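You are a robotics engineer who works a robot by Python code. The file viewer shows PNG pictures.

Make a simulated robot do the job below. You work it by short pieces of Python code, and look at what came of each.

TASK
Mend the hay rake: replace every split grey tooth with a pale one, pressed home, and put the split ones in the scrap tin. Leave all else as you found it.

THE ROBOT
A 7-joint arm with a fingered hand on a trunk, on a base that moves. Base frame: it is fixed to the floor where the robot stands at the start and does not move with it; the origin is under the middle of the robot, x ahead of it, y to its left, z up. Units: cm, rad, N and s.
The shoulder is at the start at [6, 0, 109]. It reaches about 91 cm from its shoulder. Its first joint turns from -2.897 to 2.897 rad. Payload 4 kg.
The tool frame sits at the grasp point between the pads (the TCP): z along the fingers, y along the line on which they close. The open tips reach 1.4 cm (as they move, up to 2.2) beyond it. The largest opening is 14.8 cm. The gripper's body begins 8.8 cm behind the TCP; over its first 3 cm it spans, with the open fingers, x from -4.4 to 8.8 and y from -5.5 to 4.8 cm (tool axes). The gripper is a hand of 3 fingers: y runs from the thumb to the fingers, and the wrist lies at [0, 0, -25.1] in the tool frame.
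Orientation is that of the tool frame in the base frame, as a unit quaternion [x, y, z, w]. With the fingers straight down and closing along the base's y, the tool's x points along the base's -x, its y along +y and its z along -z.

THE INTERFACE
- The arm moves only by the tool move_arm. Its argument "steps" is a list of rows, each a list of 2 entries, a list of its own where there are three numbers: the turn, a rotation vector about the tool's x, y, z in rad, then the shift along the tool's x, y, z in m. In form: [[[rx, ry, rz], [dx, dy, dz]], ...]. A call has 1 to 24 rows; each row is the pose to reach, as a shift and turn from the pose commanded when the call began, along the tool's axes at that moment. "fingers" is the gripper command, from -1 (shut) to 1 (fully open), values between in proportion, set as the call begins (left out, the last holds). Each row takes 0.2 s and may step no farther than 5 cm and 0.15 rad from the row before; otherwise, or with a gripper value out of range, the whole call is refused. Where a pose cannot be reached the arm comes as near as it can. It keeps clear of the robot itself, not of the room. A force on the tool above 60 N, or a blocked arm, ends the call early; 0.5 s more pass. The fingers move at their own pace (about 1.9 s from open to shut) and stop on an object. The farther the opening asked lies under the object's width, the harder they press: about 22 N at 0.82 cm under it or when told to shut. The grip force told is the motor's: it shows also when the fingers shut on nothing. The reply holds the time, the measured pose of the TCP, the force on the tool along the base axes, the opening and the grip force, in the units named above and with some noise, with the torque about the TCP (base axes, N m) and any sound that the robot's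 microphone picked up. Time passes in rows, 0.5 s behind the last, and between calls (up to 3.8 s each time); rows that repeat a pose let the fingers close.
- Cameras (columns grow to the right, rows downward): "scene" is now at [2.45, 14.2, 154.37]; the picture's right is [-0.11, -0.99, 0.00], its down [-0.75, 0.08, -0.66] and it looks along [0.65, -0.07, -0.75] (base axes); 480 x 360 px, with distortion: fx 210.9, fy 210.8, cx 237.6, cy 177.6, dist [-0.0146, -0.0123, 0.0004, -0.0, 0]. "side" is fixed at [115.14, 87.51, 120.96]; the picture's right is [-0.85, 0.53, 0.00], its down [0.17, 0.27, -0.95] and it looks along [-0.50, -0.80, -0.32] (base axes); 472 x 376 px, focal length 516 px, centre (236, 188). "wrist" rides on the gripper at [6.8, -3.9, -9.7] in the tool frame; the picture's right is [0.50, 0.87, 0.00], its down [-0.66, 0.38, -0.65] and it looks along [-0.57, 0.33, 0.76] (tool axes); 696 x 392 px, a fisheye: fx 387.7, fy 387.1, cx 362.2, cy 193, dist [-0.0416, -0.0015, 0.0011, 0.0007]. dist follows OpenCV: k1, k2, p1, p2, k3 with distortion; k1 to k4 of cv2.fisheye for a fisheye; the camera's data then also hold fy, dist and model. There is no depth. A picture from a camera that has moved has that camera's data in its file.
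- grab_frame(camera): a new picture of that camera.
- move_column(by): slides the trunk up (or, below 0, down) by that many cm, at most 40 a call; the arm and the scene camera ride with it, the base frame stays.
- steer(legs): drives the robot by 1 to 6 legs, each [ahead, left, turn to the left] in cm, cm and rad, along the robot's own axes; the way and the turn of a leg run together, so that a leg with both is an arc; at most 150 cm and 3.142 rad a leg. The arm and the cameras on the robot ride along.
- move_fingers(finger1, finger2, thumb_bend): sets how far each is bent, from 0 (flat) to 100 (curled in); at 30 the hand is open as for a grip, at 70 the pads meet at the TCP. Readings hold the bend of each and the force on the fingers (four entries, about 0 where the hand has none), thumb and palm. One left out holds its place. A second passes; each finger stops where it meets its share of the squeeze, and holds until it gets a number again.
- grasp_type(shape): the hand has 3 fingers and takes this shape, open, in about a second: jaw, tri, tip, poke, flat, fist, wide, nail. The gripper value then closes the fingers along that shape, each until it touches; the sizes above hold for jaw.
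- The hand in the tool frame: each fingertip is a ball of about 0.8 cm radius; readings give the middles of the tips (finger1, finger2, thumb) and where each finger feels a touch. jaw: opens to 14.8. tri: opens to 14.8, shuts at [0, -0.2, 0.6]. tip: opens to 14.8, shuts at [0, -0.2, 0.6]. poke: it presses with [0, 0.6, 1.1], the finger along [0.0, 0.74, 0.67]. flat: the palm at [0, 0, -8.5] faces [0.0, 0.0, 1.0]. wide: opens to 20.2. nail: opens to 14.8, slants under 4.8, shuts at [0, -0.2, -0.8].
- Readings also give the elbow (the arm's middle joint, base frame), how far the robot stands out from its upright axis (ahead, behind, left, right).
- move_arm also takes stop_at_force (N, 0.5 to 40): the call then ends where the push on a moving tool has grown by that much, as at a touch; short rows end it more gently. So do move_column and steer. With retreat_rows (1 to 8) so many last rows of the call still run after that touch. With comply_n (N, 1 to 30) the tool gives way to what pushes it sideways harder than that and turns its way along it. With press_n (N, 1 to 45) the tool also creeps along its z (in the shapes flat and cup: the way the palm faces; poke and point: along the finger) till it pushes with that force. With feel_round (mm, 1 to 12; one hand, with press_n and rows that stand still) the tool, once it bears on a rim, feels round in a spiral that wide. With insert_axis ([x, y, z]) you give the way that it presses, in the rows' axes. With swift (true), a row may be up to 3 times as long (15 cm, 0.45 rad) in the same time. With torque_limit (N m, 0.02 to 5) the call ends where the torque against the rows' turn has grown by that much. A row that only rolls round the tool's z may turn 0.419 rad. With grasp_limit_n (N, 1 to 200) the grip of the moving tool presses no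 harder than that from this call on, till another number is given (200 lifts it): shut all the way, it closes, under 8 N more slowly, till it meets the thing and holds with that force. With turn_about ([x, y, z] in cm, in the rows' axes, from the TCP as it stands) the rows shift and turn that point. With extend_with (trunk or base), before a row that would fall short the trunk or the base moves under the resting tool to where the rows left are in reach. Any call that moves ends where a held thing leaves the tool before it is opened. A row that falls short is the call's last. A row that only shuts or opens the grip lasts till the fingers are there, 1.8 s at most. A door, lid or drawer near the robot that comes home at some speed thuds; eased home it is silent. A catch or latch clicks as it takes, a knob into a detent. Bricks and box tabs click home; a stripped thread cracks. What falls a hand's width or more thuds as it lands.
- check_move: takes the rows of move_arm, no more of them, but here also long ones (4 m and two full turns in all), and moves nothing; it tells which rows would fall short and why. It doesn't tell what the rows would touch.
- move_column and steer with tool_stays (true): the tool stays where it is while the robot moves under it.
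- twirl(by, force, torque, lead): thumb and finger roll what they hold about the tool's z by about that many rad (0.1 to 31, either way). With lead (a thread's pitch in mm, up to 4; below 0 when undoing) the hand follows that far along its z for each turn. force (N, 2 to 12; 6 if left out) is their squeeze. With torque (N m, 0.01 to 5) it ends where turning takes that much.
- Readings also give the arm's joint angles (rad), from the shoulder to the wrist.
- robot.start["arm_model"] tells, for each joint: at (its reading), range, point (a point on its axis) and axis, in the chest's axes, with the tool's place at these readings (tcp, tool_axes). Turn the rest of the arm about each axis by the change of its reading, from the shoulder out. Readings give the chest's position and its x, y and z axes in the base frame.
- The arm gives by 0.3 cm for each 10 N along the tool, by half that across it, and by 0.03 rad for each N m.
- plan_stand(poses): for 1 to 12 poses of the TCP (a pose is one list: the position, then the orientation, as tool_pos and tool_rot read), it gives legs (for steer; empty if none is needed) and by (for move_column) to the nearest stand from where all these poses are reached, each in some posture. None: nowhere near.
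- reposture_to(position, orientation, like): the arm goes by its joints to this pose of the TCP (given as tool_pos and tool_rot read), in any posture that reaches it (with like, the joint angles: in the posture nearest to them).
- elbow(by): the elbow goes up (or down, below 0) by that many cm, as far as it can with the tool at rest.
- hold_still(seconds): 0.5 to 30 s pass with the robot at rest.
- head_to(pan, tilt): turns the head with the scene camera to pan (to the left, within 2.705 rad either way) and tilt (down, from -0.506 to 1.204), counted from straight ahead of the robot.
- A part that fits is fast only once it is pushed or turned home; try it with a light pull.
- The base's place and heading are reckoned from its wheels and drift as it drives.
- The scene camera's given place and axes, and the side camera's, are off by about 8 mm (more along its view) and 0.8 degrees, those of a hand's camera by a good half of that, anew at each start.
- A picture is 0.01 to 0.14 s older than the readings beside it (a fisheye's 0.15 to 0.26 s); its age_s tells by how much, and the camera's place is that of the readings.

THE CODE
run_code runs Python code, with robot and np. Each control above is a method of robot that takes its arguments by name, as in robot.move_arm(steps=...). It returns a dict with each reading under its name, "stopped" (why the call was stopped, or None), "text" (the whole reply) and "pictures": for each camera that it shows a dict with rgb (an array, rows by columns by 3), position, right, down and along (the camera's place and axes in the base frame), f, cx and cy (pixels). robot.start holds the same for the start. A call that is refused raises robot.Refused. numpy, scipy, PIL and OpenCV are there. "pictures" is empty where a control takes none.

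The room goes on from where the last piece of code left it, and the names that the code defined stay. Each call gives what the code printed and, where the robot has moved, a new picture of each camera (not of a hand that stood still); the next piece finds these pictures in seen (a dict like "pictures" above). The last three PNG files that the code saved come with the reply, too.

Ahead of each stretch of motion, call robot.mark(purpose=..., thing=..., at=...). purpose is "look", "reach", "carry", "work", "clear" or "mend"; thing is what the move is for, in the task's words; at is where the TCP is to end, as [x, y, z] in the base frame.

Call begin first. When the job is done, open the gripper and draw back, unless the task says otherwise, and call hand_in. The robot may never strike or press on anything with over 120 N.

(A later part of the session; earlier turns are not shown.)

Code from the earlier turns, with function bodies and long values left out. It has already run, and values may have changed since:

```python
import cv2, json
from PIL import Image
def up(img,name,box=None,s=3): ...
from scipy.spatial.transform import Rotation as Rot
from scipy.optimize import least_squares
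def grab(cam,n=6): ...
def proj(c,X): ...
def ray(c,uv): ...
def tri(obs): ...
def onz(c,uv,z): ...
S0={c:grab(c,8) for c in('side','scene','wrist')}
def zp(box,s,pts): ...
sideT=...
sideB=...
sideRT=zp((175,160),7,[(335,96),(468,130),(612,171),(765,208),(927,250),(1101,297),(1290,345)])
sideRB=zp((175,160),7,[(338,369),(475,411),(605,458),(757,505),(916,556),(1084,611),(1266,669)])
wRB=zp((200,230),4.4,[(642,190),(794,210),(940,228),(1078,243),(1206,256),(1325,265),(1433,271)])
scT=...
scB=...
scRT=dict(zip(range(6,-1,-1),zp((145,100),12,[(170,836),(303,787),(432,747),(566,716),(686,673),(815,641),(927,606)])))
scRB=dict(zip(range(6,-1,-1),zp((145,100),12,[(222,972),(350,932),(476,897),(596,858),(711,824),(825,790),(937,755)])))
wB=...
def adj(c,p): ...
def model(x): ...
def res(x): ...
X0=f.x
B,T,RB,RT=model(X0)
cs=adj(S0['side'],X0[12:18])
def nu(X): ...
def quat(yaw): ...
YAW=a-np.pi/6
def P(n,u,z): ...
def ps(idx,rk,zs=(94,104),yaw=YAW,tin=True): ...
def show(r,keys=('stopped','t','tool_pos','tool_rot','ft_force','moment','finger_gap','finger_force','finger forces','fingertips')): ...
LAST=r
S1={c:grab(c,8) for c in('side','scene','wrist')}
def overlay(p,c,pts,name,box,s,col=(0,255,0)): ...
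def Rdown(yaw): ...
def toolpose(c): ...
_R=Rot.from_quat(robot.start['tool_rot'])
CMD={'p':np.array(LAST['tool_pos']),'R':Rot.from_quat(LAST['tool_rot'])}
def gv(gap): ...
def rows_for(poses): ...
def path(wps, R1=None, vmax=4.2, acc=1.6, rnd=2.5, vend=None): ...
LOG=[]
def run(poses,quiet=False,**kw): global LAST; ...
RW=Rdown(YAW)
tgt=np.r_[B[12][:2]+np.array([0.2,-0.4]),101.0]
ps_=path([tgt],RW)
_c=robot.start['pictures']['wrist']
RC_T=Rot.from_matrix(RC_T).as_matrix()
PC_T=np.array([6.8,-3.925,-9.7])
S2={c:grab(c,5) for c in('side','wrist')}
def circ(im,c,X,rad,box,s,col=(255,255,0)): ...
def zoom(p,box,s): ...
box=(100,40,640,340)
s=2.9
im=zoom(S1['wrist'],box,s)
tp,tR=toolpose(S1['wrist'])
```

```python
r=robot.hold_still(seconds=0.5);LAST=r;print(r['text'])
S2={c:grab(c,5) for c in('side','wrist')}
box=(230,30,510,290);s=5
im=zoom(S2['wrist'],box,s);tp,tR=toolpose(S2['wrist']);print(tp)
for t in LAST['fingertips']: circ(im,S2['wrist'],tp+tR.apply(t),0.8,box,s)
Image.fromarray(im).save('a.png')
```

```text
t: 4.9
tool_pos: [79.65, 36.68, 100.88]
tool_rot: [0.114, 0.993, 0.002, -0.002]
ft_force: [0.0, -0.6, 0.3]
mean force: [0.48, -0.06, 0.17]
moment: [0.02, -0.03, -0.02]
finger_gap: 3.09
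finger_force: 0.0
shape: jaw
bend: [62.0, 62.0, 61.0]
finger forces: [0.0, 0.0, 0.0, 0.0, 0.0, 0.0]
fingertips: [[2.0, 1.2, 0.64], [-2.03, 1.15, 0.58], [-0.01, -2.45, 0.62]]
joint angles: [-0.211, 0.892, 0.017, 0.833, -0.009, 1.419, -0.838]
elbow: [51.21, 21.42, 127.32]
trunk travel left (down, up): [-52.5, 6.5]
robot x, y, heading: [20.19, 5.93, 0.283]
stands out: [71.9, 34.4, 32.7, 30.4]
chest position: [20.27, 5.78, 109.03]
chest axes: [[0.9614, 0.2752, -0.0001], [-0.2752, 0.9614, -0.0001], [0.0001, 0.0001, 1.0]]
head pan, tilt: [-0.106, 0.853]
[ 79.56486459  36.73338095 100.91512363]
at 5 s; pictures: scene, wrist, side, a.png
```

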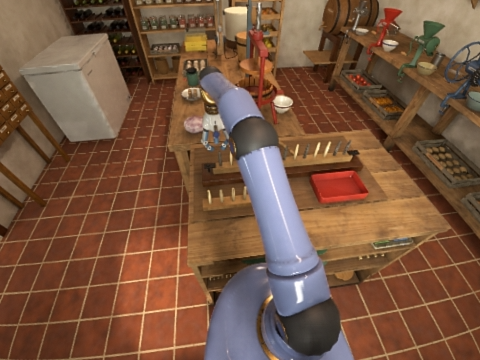

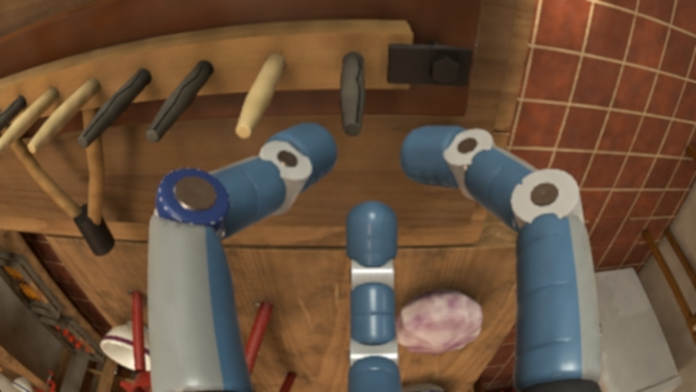

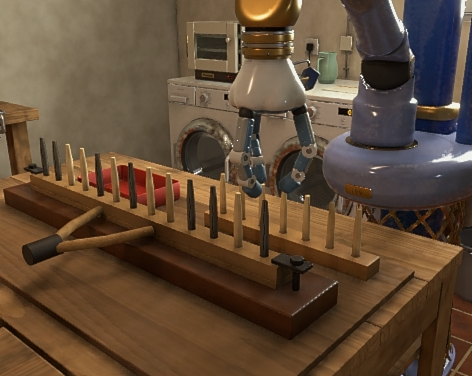

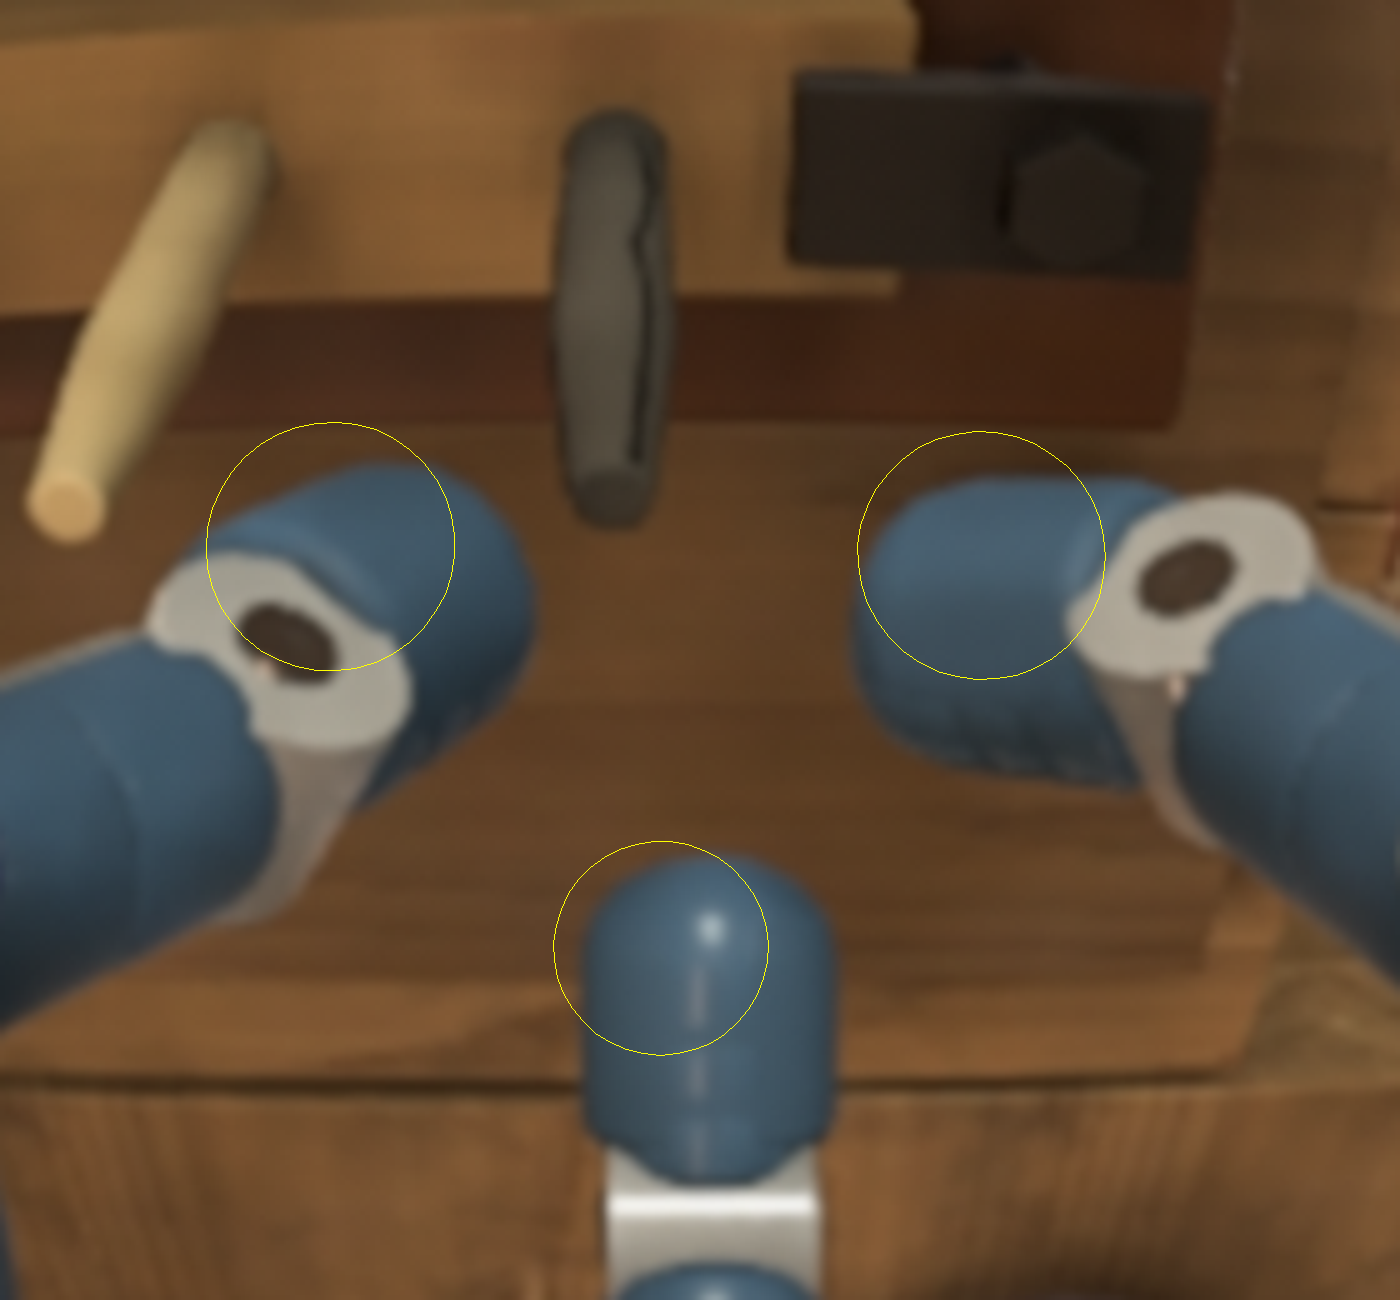

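```python
up(S2['wrist']['rgb'],'c.png',(0,40,310,170),5)
up(S2['side']['rgb'],'b.png',(220,130,320,270),7)
```

```text
at 5 s; pictures: c.png, b.png
```

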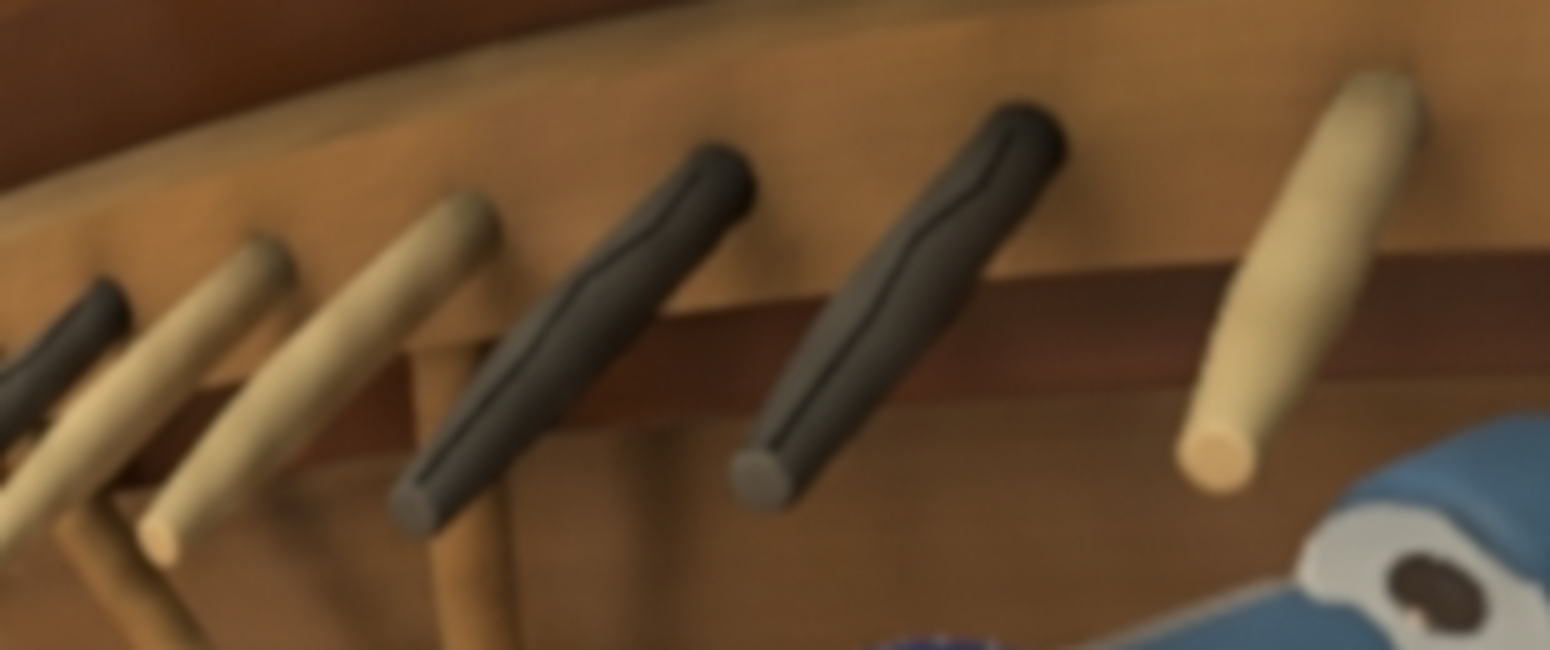

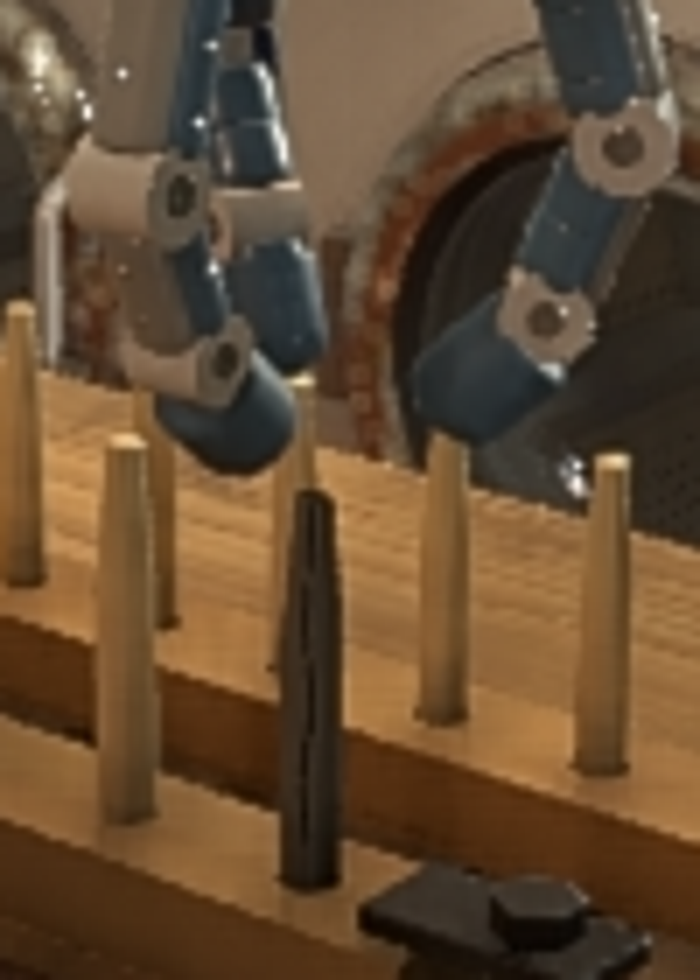

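```python
def wadj(c,m,st=None,dp=None):
    Rc=np.stack([c['right'],c['down'],c['along']],1);c=dict(c)
    pos=c['position']+Rc@m[:3];Rc=Rc@Rot.from_rotvec(m[3:6]).as_matrix()
    if dp is not None: pos=pos+dp
    if st is not None:
        Rz=Rot.from_euler('z',st[2]).as_matrix();pos=Rz@(pos-PIV)+PIV+np.r_[st[:2],0];Rc=Rz@Rc
    c['position']=pos;c['right'],c['down'],c['along']=Rc.T
    return c
PIV=np.array([20.,0,0])
def O(kind,idx,uvs,s): return [(kind,i,np.array(uv),s) for i,uv in zip(idx,uvs)]
WOBS=[] # (cam, stand, obs)
WOBS.append((S0['wrist'],0,O('B',list(wB),list(wB.values()),1.0)+O('RB',range(7),wRB,.8)))
WOBS.append((S1['wrist'],1,O('RB',range(7),zp((200,30),4.5,[(229,126),(444,220),(658,320),(857,420),(1042,514),(1205,601),(1347,682)]),.6)
   +O('B',(3,4,5,8,9,10,11,12),zp((0,110),3.8,[(133,116),(247,175),(376,236),(831,431),(992,494),(1150,551),(1302,604),(1442,652)]),.8)
   +O('T',(4,5,8,9,10,11),zp((0,110),3.8,[(110,366),(246,443),(762,671),(942,734),(1125,792),(1296,843)]),.6)))
WOBS.append((S2['wrist'],1,O('B',(6,7,8,9,10,11),zp((0,40),5,[(103,308),(263,268),(463,228),(714,184),(1022,146),(1374,118)]),.8)+O('B',[12],zp((230,30),5,[(615,158)]),.6)
   +O('T',(8,9,10,11),zp((0,40),5,[(160,541),(414,508),(761,479),(1217,458)]),.4)+O('T',[12],zp((230,30),5,[(611,498)]),.4)))
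TIPOBS=[(np.array(t),uv,2.5) for t,uv in zip([[2.0,1.18,.6],[-2.03,1.16,.6],[0,-2.42,.6]],zp((230,30),5,[(995,618),(710,972),(395,605)]))]
TIPOBS+=[(np.array(t),uv,3.) for t,uv in zip([[7.1,4.1,.55],[-7.1,4.1,.57],[0,-8.17,.6]],zp((100,40),2.9,[(1394,130),(780,778),(175,128)]))]
SIDETIP=[]
tp,tR=toolpose(S2['wrist'])
SIDETIP+=[(1,tp+tR.apply(t),uv,1.) for t,uv in zip([[2.0,1.18,.6],[-2.03,1.16,.6],[0,-2.42,.6]],zp((220,130),7,[(463,392),(243,420),(283,328)]))]
tp,tR=toolpose(S1['wrist'])
SIDETIP+=[(1,tp+tR.apply(t),uv,1.) for t,uv in zip([[7.1,4.1,.55],[-7.1,4.1,.57],[0,-8.17,.6]],zp((220,40),10,[(1015,655),(514,783),(210,637)]))]
TOUCH=[] # (stand, index, xy, sigma)
CT=dict(S0['wrist']);CT.update(position=PC_T,right=RC_T[:,0],down=RC_T[:,1],along=RC_T[:,2])
REF=1
def stmap(X,st): return Rot.from_euler('z',st[2]).apply(X-PIV)+PIV+np.r_[st[:2],0]
def res2(x):
    B,T,RB,RT=model(x);G=dict(B=B,T=T,RB=RB,RT=RT);r=[]
    cs=adj(S0['side'],x[12:18]);m=x[24:30]
    ST={0:x[30:33],1:x[33:36],2:x[36:39]}
    cc=wadj(S0['scene'],x[18:24],ST[0])
    r+=[(proj(cs,B)-sideB).ravel()/.35,(proj(cs,T)-sideT).ravel()/.35,(proj(cs,RB)-sideRB).ravel()/.4,(proj(cs,RT)-sideRT).ravel()/1.2]
    for D,M,s in((scT,T,.5),(scB,B,.7),(scRT,RT,.8),(scRB,RB,.7)):
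        r.append((proj(cc,M[list(D)])-np.array(list(D.values()))).ravel()/s)
    for k,(c,st,ob) in enumerate(WOBS):
        dp=x[39+3*k:42+3*k];c=wadj(c,m,ST[st],dp);r.append(dp/.08)
        r.append(((proj(c,np.array([G[o[0]][o[1]] for o in ob]))-np.array([o[2] for o in ob]))/np.array([o[3] for o in ob])[:,None]).ravel())
    ct=wadj(CT,m)
    for t,uv,s in TIPOBS: r.append((proj(ct,t)[0]-uv)/s)
    for st,X,uv,s in SIDETIP: r.append((proj(cs,stmap(X,ST[st]))[0]-uv)/s)
    for st,i,X,s in TOUCH: r.append((stmap(np.r_[X[:2],0],ST[st])-B[i])[:2]/s)
    r+=[x[12:15]/.9,x[15:18]/.012,x[18:21]/.6,x[21:24]/.009,x[24:27]/.35,x[27:30]/.005]
    for k in ST: r.append(ST[k]/(np.array([.6,.6,.012]) if k!=REF else 1e-4))
    return np.concatenate(r)
XB=np.r_[X0[:18],np.zeros(21)]
def solve():
    global XB,B,T,RB,RT,MOUNT,cs,ct
    x=np.r_[XB,np.zeros(39+3*len(WOBS)-len(XB))]
    f=least_squares(res2,x,x_scale='jac');XB=f.x;sd=np.sqrt(np.diag(np.linalg.inv(f.jac.T@f.jac)))
    B,T,RB,RT=model(XB);MOUNT=XB[24:30];cs=adj(S0['side'],XB[12:18]);ct=wadj(CT,MOUNT)
    np.set_printoptions(suppress=True,linewidth=200)
    print('geo',XB[:12].round(3),'\nsd',sd[:12].round(3),'\nmount',MOUNT.round(3),sd[24:30].round(3),'\nstands',XB[30:39].round(3),'\ndp',XB[39:].round(2),'rms',np.sqrt(np.mean(f.fun**2)).round(2),'max',np.abs(f.fun).max().round(1))
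solve();print(B[12],CMD['p'],toolpose(S2['wrist'])[0])
print([ (proj(ct,t)[0]-uv).round(1) for t,uv,s in TIPOBS]);print([(proj(cs,X)[0]-uv).round(1) for st,X,uv,s in SIDETIP])
```

```text
geo [86.92   9.49   0.281  4.591 89.98  97.64  66.627 23.868  0.281  4.487 85.835 93.309] 
sd [0.092 0.094 0.003 0.015 0.071 0.057 0.069 0.072 0.003 0.017 0.087 0.097] 
mount [-0.425 -0.284 -0.9   -0.001  0.008  0.009] [0.051 0.048 0.08  0.002 0.002 0.002] 
stands [-0.145 -0.087 -0.009 -0.     0.     0.     0.    -0.    -0.   ] 
dp [ 0.    0.02 -0.03  0.07  0.01 -0.02 -0.11 -0.01  0.1 ] rms 0.64 max 2.6
[79.28802474 35.95822342 89.97952577] [ 79.50814372  36.94085348 101.        ] [ 79.56486459  36.73338095 100.91512363]
[array([ 1.5, -1.4]), array([-1.8, -0. ]), array([1. , 0.3]), array([-0.5,  1.1]), array([-0.1, -3.8]), array([-1.7,  2.2])]
[array([-0.4, -1.7]), array([ 0.7, -1.9]), array([-0.6,  1. ]), array([-0.3,  1.1]), array([0.5, 0.6]), array([1. , 0.8])]
at 5 s; pictures: none, as the robot has not moved
```

```python
def actual(r=None):
    r=r or LAST
    c=r['pictures'].get('wrist') or robot.grab_frame(camera='wrist')['pictures']['wrist']
    return toolpose(c)
def circum(t):
    t=np.array(t);A=2*(t[1:,:2]-t[0,:2]);b=(t[1:,:2]**2).sum(1)-(t[0,:2]**2).sum();c=np.linalg.solve(A,b)
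    return c,np.linalg.norm(t[0,:2]-c)
OFF=toolpose(S2['wrist'])[0]-CMD['p'];print(OFF)
g=np.r_[B[12][:2],94.2]
robot.mark(purpose='reach',thing='split grey tooth',at=[float(v) for v in g])
r=run(path([np.r_[g[:2],99.3]-OFF,g-OFF],vmax=2,acc=.9,rnd=1),stop_at_force=8)
print(actual()[0])
if not r['stopped']:
    r=run([(CMD['p'],CMD['R'])]*4,fingers=-1)
    print(actual()[0],circum(r['fingertips']))
up(r['pictures']['wrist']['rgb'],'a.png',(200,30,540,330),4)
```

```text
[ 0.05672087 -0.20747254 -0.08487637]
cmd [79.23 36.17 94.28]
t: 8.1 | tool_pos: [79.39, 35.88, 94.16] | tool_rot: [0.114, 0.993, 0.002, -0.002] | ft_force: [0.1, 0.3, 1.0] | moment: [0.01, 0.02, -0.01] | finger_gap: 3.14 | finger_force: 0.1 | bend: [62.0, 62.0, 61.0] | finger forces: [0.1, 0.0, 0.0, 0.0, 0.0, 0.1] | fingertips: [[2.0, 1.2, 0.64], [-2.03, 1.15, 0.58], [-0.01, -2.45, 0.62]] | joint angles: [-0.202, 0.906, 0.021, 1.016, -0.01, 1.22, -0.845] | joints allow a turn about the tool's z of: [4.189, -2.443] | trunk travel left (down, up): [-52.5, 6.5]
[79.36263747 35.99616107 94.29714084]
cmd [79.23 36.17 94.28]
t: 10.8 | tool_pos: [79.3, 36.14, 93.93] | tool_rot: [0.114, 0.993, 0.001, -0.002] | ft_force: [-1.1, 0.0, -2.0] | mean force: [-0.3, -0.44, -0.05] | moment: [0.0, 0.03, 0.0] | finger_gap: 0.86 | finger_force: 22.0 | bend: [69.0, 69.0, 67.0] | finger forces: [18.9, 17.9, 0.1, 0.1, 20.7, 0.0] | fingertips: [[0.82, 0.45, 0.55], [-0.94, 0.52, 0.46], [0.01, -1.19, 0.54]] | touch: [[0.4, 0.18, 0.47], [-0.55, 0.15, 0.49], [-0.03, -0.71, 0.5]] | joint angles: [-0.202, 0.906, 0.021, 1.016, -0.012, 1.222, -0.845] | joints allow a turn about the tool's z of: [4.189, -2.443] | trunk travel left (down, up): [-52.5, 6.5]
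[79.38064979 36.06250338 94.17676105] (array([-0.08419948, -0.12344416]), np.float64(1.070707666837644))
Traceback (most recent call last):
  File "code16", line 17, in <module>
    up(r['pictures']['wrist']['rgb'],'a.png',(200,30,540,330),4)
       ~~~~~~~~~~~~~^^^^^^^^^
KeyError: 'wrist'
at 11 s; pictures: scene, wrist, side
```

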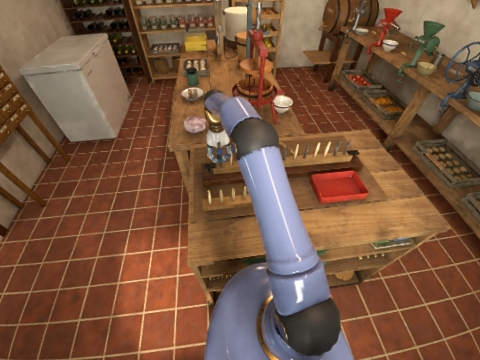

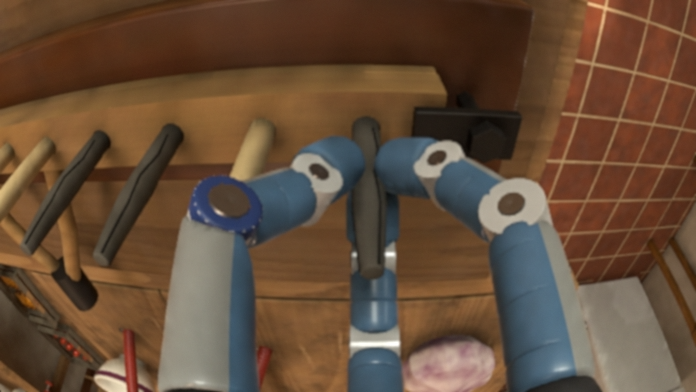

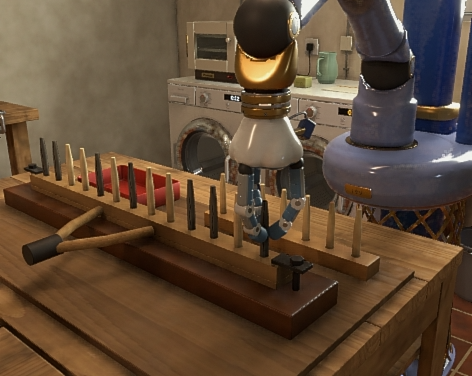

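```python
S3={c:grab(c,4) for c in('side','wrist')};R3=LAST
tp,tR=toolpose(S3['wrist']);cc_,_=circum(LAST['fingertips'])
H={12:tp+tR.apply(np.r_[cc_,0.5])};print(H)
g=CMD['p']+[0,0,5.0]
robot.mark(purpose='work',thing='split grey tooth',at=[float(v) for v in g])
r=run([(CMD['p']+[0,0,d],CMD['R']) for d in(.3,.7,1.2,1.7,2.2,2.7,3.2,3.7,4.2,4.7,5.0)],stop_at_force=35)
print(r['stopped'],actual()[0],circum(r['fingertips']))
S4={c:grab(c,4) for c in('side','wrist')}
up(S3['wrist']['rgb'],'a.png',(230,80,510,300),5)
up(S4['wrist']['rgb'],'b.png',(230,30,510,300),4.5)
up(S4['side']['rgb'],'c.png',(220,140,320,280),8)
```

```text
{12: array([79.43164175, 35.92480634, 93.67599428])}
cmd [79.23 36.17 99.28]
t: 13.8 | tool_pos: [79.22, 36.2, 99.27] | tool_rot: [0.114, 0.993, 0.002, -0.002] | ft_force: [-0.2, -0.6, 0.0] | moment: [0.02, 0.01, 0.02] | finger_gap: 0.85 | finger_force: 21.8 | bend: [70.0, 69.0, 67.0] | finger forces: [18.4, 18.8, 0.1, 0.0, 21.6, 0.0] | fingertips: [[0.82, 0.45, 0.55], [-0.94, 0.52, 0.46], [0.01, -1.19, 0.54]] | touch: [[0.47, 0.21, 0.47], [-0.5, 0.26, 0.47], [-0.02, -0.77, 0.47]] | joint angles: [-0.202, 0.867, 0.024, 0.925, -0.012, 1.349, -0.841] | joints allow a turn about the tool's z of: [4.189, -2.443] | trunk travel left (down, up): [-52.5, 6.5] | heard: pop
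None [79.17976914 36.18786212 99.33115187] (array([-0.08419948, -0.12344416]), np.float64(1.070707666837644))
at 14 s; pictures: scene, wrist, side, a.png, b.png, c.png
```

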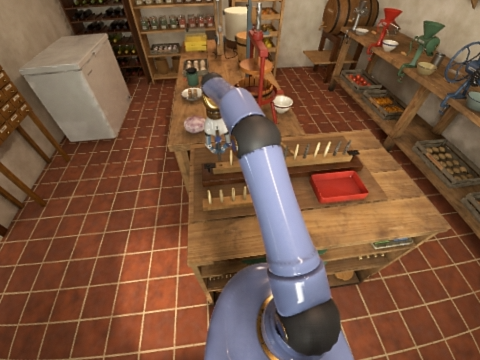

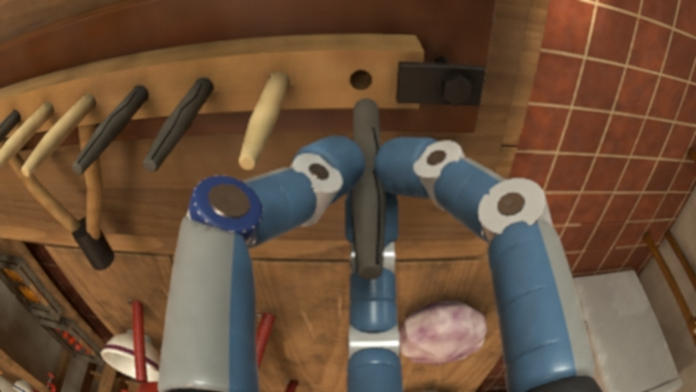

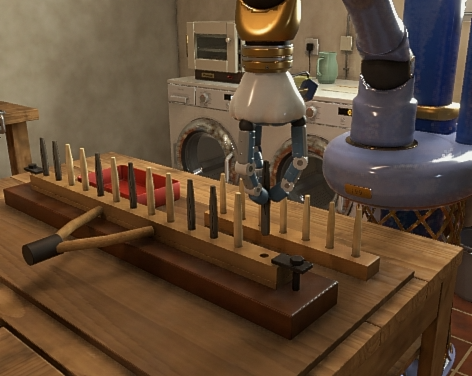

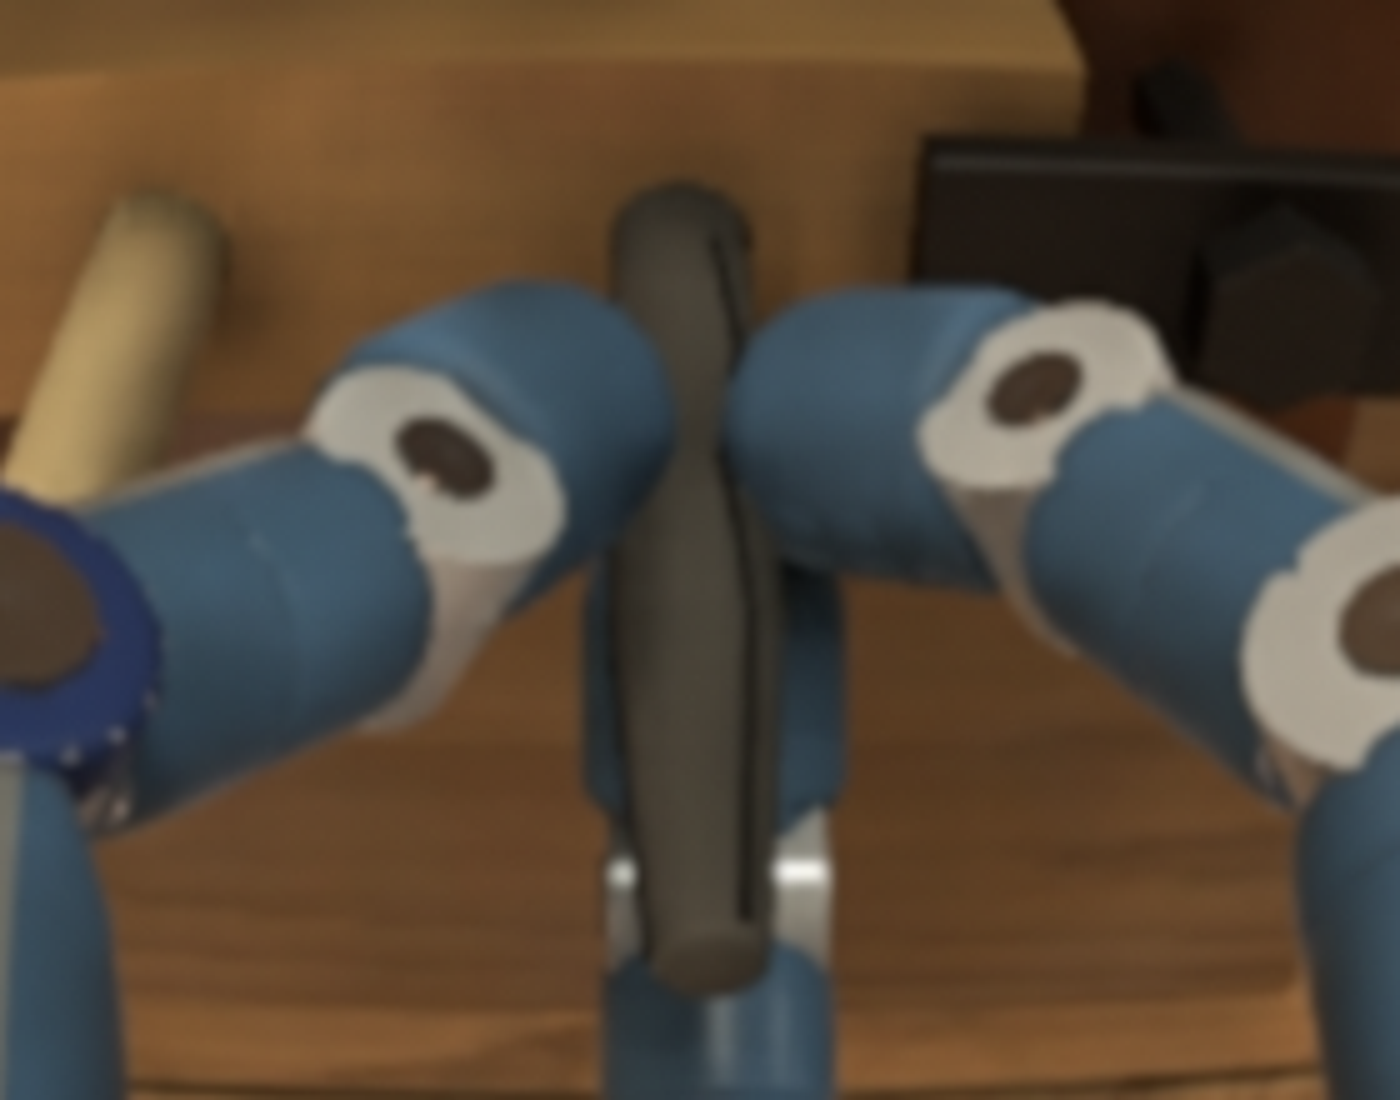

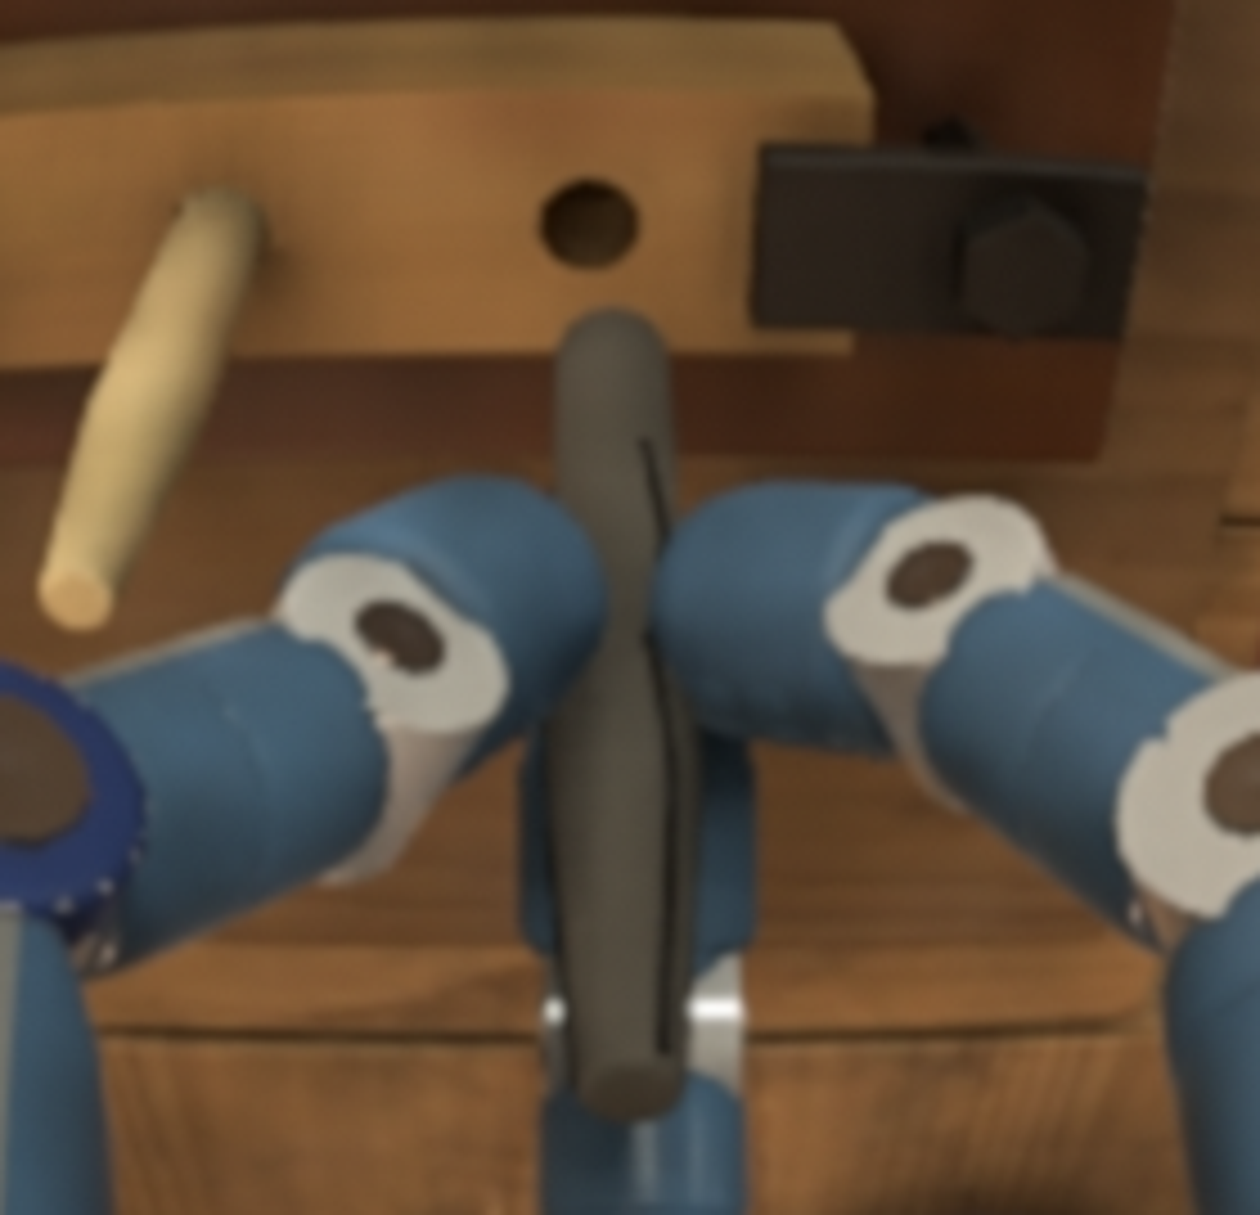

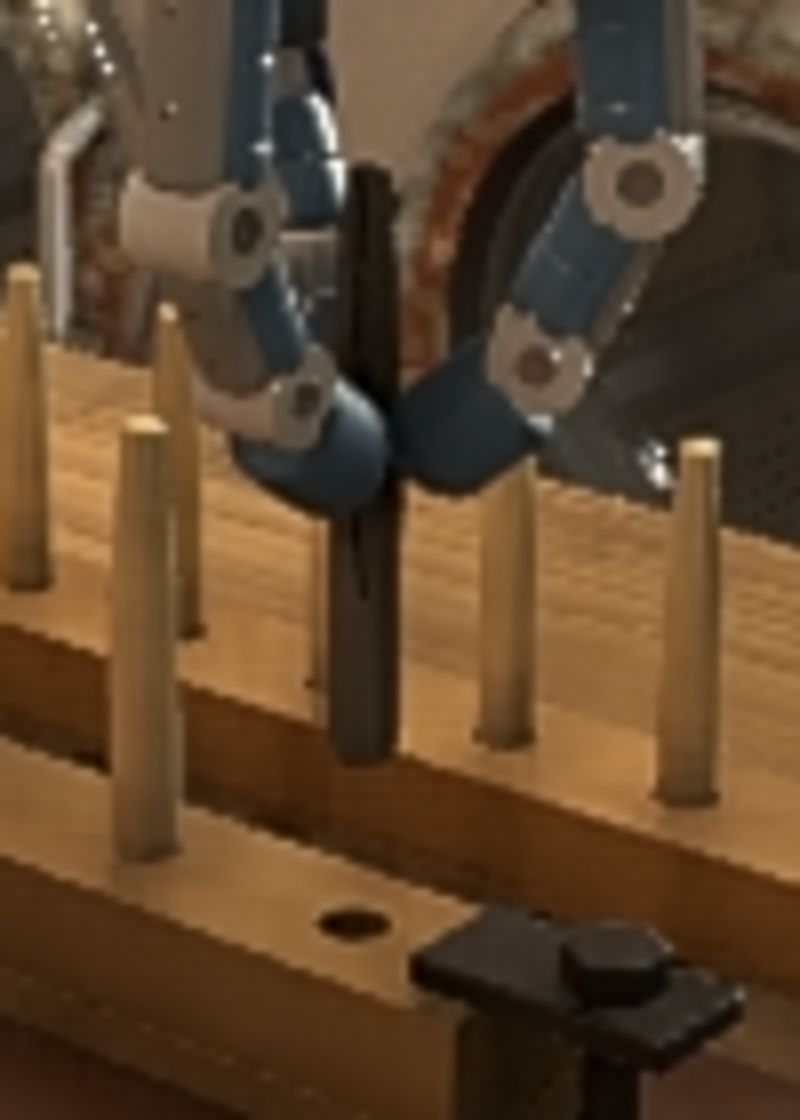

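```python
WOBS.append((S3['wrist'],1,O('B',[12],zp((230,80),5,[(682,243)]),.5)+O('T',[12],zp((230,80),5,[(710,958)]),.5)+O('B',[11],zp((230,80),5,[(160,250)]),1.2)))
WOBS.append((S4['wrist'],1,O('B',[12],zp((230,30),4.5,[(590,224)]),.25)+O('T',[11],zp((230,30),4.5,[(76,598)]),.3)+O('B',[11],zp((230,30),4.5,[(215,230)]),1.2)))
TOUCH.append((1,12,H[12],.08))
solve();print(B[12])
a=XB[2];N=np.array([np.cos(a),np.sin(a),0]);U=np.array([-np.sin(a),np.cos(a),0])
# held tooth
c4=wadj(S4['wrist'],MOUNT)
tb=tri([(c4,zp((230,30),4.5,[(612,357)])[0]),(cs,zp((220,140),8,[(362,755)])[0])]);tt=tri([(c4,zp((230,30),4.5,[(630,1090)])[0]),(cs,zp((220,140),8,[(372,170)])[0])])
print(tb,tt,np.linalg.norm(tb[0]-tt[0]))
print('hole',tri([(c4,zp((230,30),4.5,[(590,224)])[0]),(cs,zp((220,140),8,[(354,923)])[0])]))
hl=[onz(c4,uv,B[12][2]) for uv in zp((230,30),4.5,[(541,224),(639,224),(590,179),(590,269)])];print('hole dia',np.linalg.norm(hl[0]-hl[1]),np.linalg.norm(hl[2]-hl[3]))
hl=[onz(c4,uv,tb[0][2]+.5) for uv in zp((230,30),4.5,[(556,385),(672,385)])];print('tooth dia',np.linalg.norm(hl[0]-hl[1]))
S4['scene']=grab('scene',6)
up(S4['scene']['rgb'],'a.png',(270,130,390,220),12)
```

```text
geo [86.971  9.478  0.28   4.594 89.985 97.65  66.679 23.886  0.28   4.49  85.828 93.309] 
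sd [0.075 0.085 0.002 0.014 0.066 0.053 0.059 0.06  0.003 0.016 0.082 0.095] 
mount [-0.419 -0.295 -0.898 -0.002  0.007  0.009] [0.046 0.044 0.07  0.002 0.002 0.002] 
stands [-0.174 -0.066 -0.01  -0.     0.     0.     0.    -0.    -0.   ] 
dp [ 0.    0.02 -0.04  0.09  0.01 -0.02 -0.05  0.    0.12 -0.1  -0.01 -0.06  0.03 -0.01  0.05] rms 0.64 max 2.6
[79.36039085 35.96872804 89.98461885]
(array([79.40992577, 36.20269328, 93.12919773]), [array([ 0.1, -0. ]), array([-0.,  0.])]) (array([ 79.21397488,  36.00450955, 102.94604155]), [array([-0.4,  0.4]), array([0.1, 0.1])]) 9.820799160868656
hole (array([79.32169719, 35.95872218, 89.96850711]), [array([-0.3,  0.2]), array([0.1, 0. ])])
hole dia 1.1893821089043097 1.223577748096968
tooth dia 1.2080543109761392
at 14 s; pictures: a.png
```

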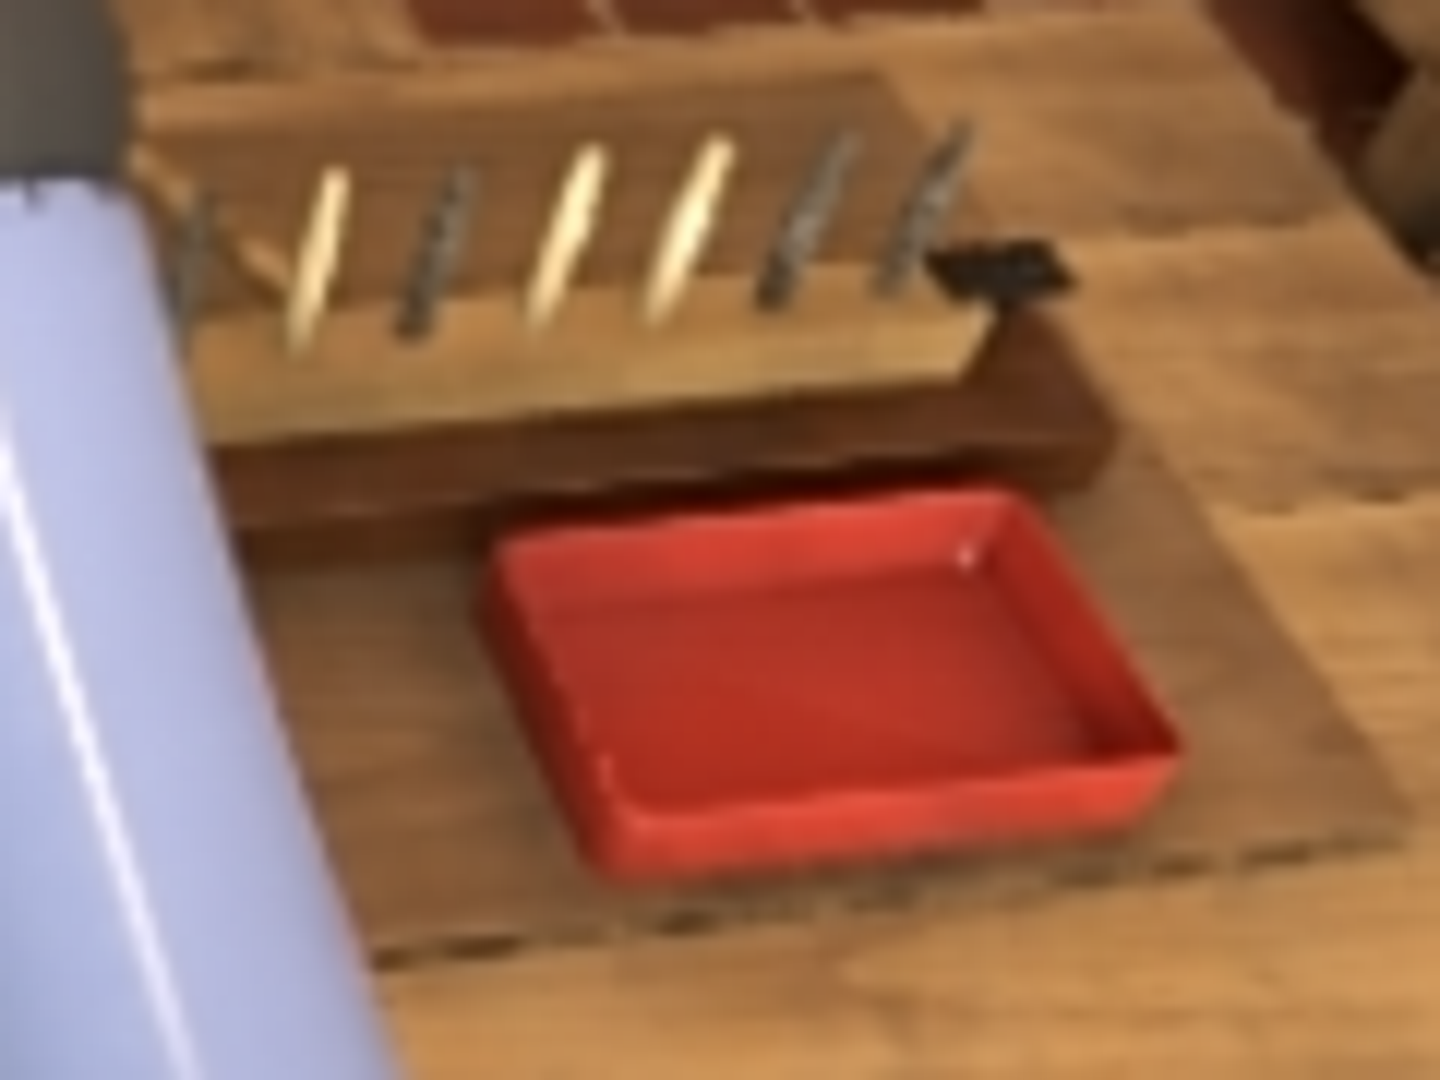

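```python
cc1=wadj(S4['scene'],XB[18:24])
print([(proj(cc1,X)[0]-uv).round(1) for X,uv in zip([T[5],T[3],T[2],B[4],B[1]],zp((270,130),12,[(338,177),(595,152),(720,142),(412,330),(772,300)]))])
rim=zp((270,130),12,[(492,540),(1005,482),(1190,752),(625,820)])
sd_=zp((25,125),9,[(470,470),(860,360),(1395,510)])
for uv,s in zip(rim[1:],sd_): X,e=tri([(cc1,uv),(cs,s)]);print(nu(X),e)
print([nu(onz(cc1,uv,86.9)) for uv in rim])
X,e=tri([(cc1,zp((270,130),12,[(600,885)])[0]),(cs,zp((25,125),9,[(1393,665)])[0])]);print('bottom',nu(X),e)
print('rake',nu(B[0]),nu(B[12]),'rack',nu(RB[0]),nu(RB[6]),nu(CMD['p']))
```

```text
[array([0.1, 0.3]), array([0.1, 0.6]), array([0.2, 0.6]), array([0.3, 0.2]), array([ 0., -0.])]
[ 78.5 -44.2  87.4] [array([-0.1,  0.1]), array([-0.3, -0.3])]
[ 66.5 -44.9  87.1] [array([ 0.2, -0.2]), array([0.3, 0.3])]
[ 66.2 -25.1  87.2] [array([ 0.2, -0.3]), array([0.5, 0.4])]
[array([ 78.6, -25.1,  86.9]), array([ 78.9, -44.7,  86.9]), array([ 66.5, -45. ,  86.9]), array([ 66.3, -25.1,  86.9])]
bottom [ 66.2 -25.4  83.3] [array([ 0.2, -0.2]), array([0.4, 0.3])]
rake [ 86.2 -42.5  90. ] [86.2 12.7 90. ] rack [70.7 -8.9 85.8] [70.7 18.  85.8] [86.1 12.9 99.3]
at 14 s; pictures: none, as the robot has not moved
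```

```python
RW=Rdown(a-np.pi/6)
def tinpose(n,u=-39.5,zb=84.6,tilt=np.radians(35)):
    R=Rot.from_rotvec(-N*tilt)*Rdown(a)
    return P(n,u,zb)+TINSHIFT-R.apply([0,0,6.2]),R
TINSHIFT=np.zeros(3)
tp_,tR_=tinpose(74.3);print(nu(tp_),nu(tR_.apply([0,0,1.])))
n0,u0,z0=CMD['p']@N,CMD['p']@U,CMD['p'][2]
ps_=path([P(n0-5,u0-.8,101.8),P(75.5,-25,98.5),tp_],tR_,rnd=[4,8])
for p,R in ps_: print(nu(p),nu(p+R.apply([0,0,6.2])))
chk=robot.check_move(steps=rows_for(ps_));print(chk['text'])
if 'every row is in reach' in chk['text']:
    robot.mark(purpose='carry',thing='split grey tooth to the scrap tin',at=[float(v) for v in tp_])
    r=run(ps_)
```

```text
[ 74.3 -35.9  89.7] [ 0.  -0.6 -0.8]
[85.2 12.7 99.8] [85.2 12.7 93.6]
[ 82.9  12.  100.9] [82.8 11.8 94.7]
[ 80.7   8.9 101.5] [80.6  8.4 95.3]
[ 80.    4.9 101.2] [79.9  4.1 95. ]
[ 79.4   0.9 100.8] [79.2 -0.2 94.7]
[ 78.8  -3.1 100.4] [78.6 -4.5 94.4]
[ 78.2  -7.1 100.1] [78.  -8.7 94.1]
[ 77.6 -11.1  99.7] [ 77.4 -13.   93.8]
[ 77.  -15.1  99.4] [ 76.8 -17.3  93.6]
[ 76.4 -19.1  98.9] [ 76.2 -21.5  93.2]
[ 75.8 -23.   98. ] [ 75.6 -25.7  92.4]
[ 75.4 -26.7  96.4] [ 75.2 -29.6  90.9]
[ 74.9 -30.2  94.3] [ 74.8 -33.3  89. ]
[ 74.6 -33.3  91.8] [ 74.5 -36.7  86.6]
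[ 74.4 -35.2  90.3] [ 74.4 -38.7  85.1]
[ 74.3 -35.9  89.7] [ 74.3 -39.5  84.6]
every row is in reach
fingertips at the last pose, as now bent (base frame): [[80.6, -14.1, 88.9], [82.2, -13.6, 88.9], [81.8, -15.2, 89.8]]
cmd [ 81.34 -14.03  89.68]
t: 17.4 | tool_pos: [81.3, -14.22, 89.48] | tool_rot: [-0.132, 0.945, -0.296, 0.041] | ft_force: [0.0, 0.1, 0.2] | moment: [-0.03, -0.01, 0.02] | finger_gap: 0.87 | finger_force: 22.3 | bend: [70.0, 69.0, 67.0] | finger forces: [18.8, 19.5, 0.0, 0.1, 23.1, 0.0] | fingertips: [[0.75, 0.49, 0.52], [-0.89, 0.41, 0.51], [0.01, -1.31, 0.58]] | touch: [[0.42, 0.24, 0.54], [-0.55, 0.25, 0.44], [0.02, -0.82, 0.47]] | joint angles: [0.227, 0.805, -0.297, 1.569, -0.607, 0.625, -1.508] | joints allow a turn about the tool's z of: [5.76, -1.745] | trunk travel left (down, up): [-52.5, 6.5]
at 17 s; pictures: scene, wrist, side
```

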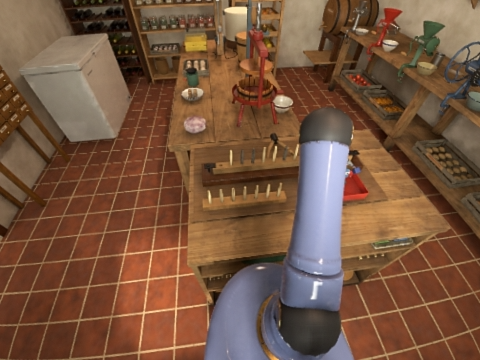

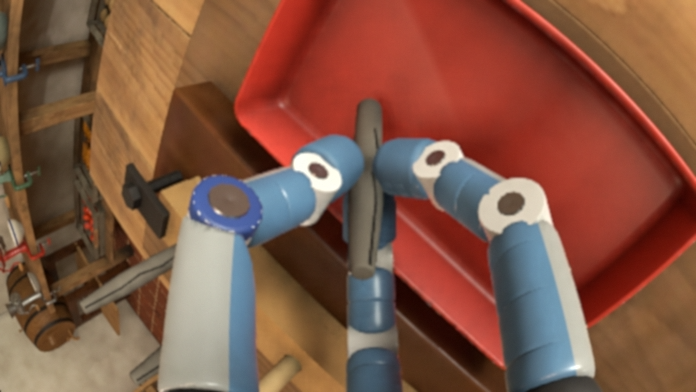

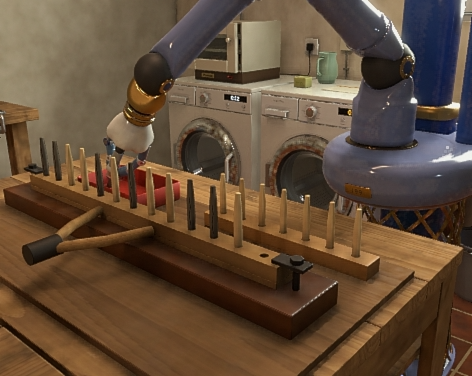

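```python
GAP=3.6
def release_and_go(dest,hold=3,**kw):
    p0,R0=CMD['p'].copy(),CMD['R']
    w1=p0+np.array([0,0,7.5])+U*6
    poses=[(p0,R0)]*hold+path([w1,dest],RW,rnd=[6])
    for p,R in poses: print(nu(p),end=' ')
    print()
    return run(poses,fingers=gv(GAP),**kw)
dest=np.r_[RB[6][:2],96.6]
robot.mark(purpose='clear',thing='split grey tooth in the scrap tin',at=[float(v) for v in CMD['p']])
r=run([(CMD['p'],CMD['R'])]*2,fingers=gv(GAP),quiet=True)
w=robot.grab_frame(camera='wrist')['pictures']['wrist'];up(w['rgb'],'b.png',None,1.5);show(r)
```

```text
stopped=None; t=19.0; tool_pos=[81.3, -14.17, 89.5]; tool_rot=[-0.133, 0.945, -0.296, 0.042]; ft_force=[-0.5, 0.6, -0.2]; moment=[0.0, 0.0, -0.02]; finger_gap=3.59; finger_force=0.1; finger forces=[0.2, 0.0, 0.0, 0.1, 0.0, 0.1]; fingertips=[[2.22, 1.29, 0.55], [-2.39, 1.31, 0.59], [0.02, -2.61, 0.58]]
at 19 s; pictures: scene, wrist, side, b.png
```

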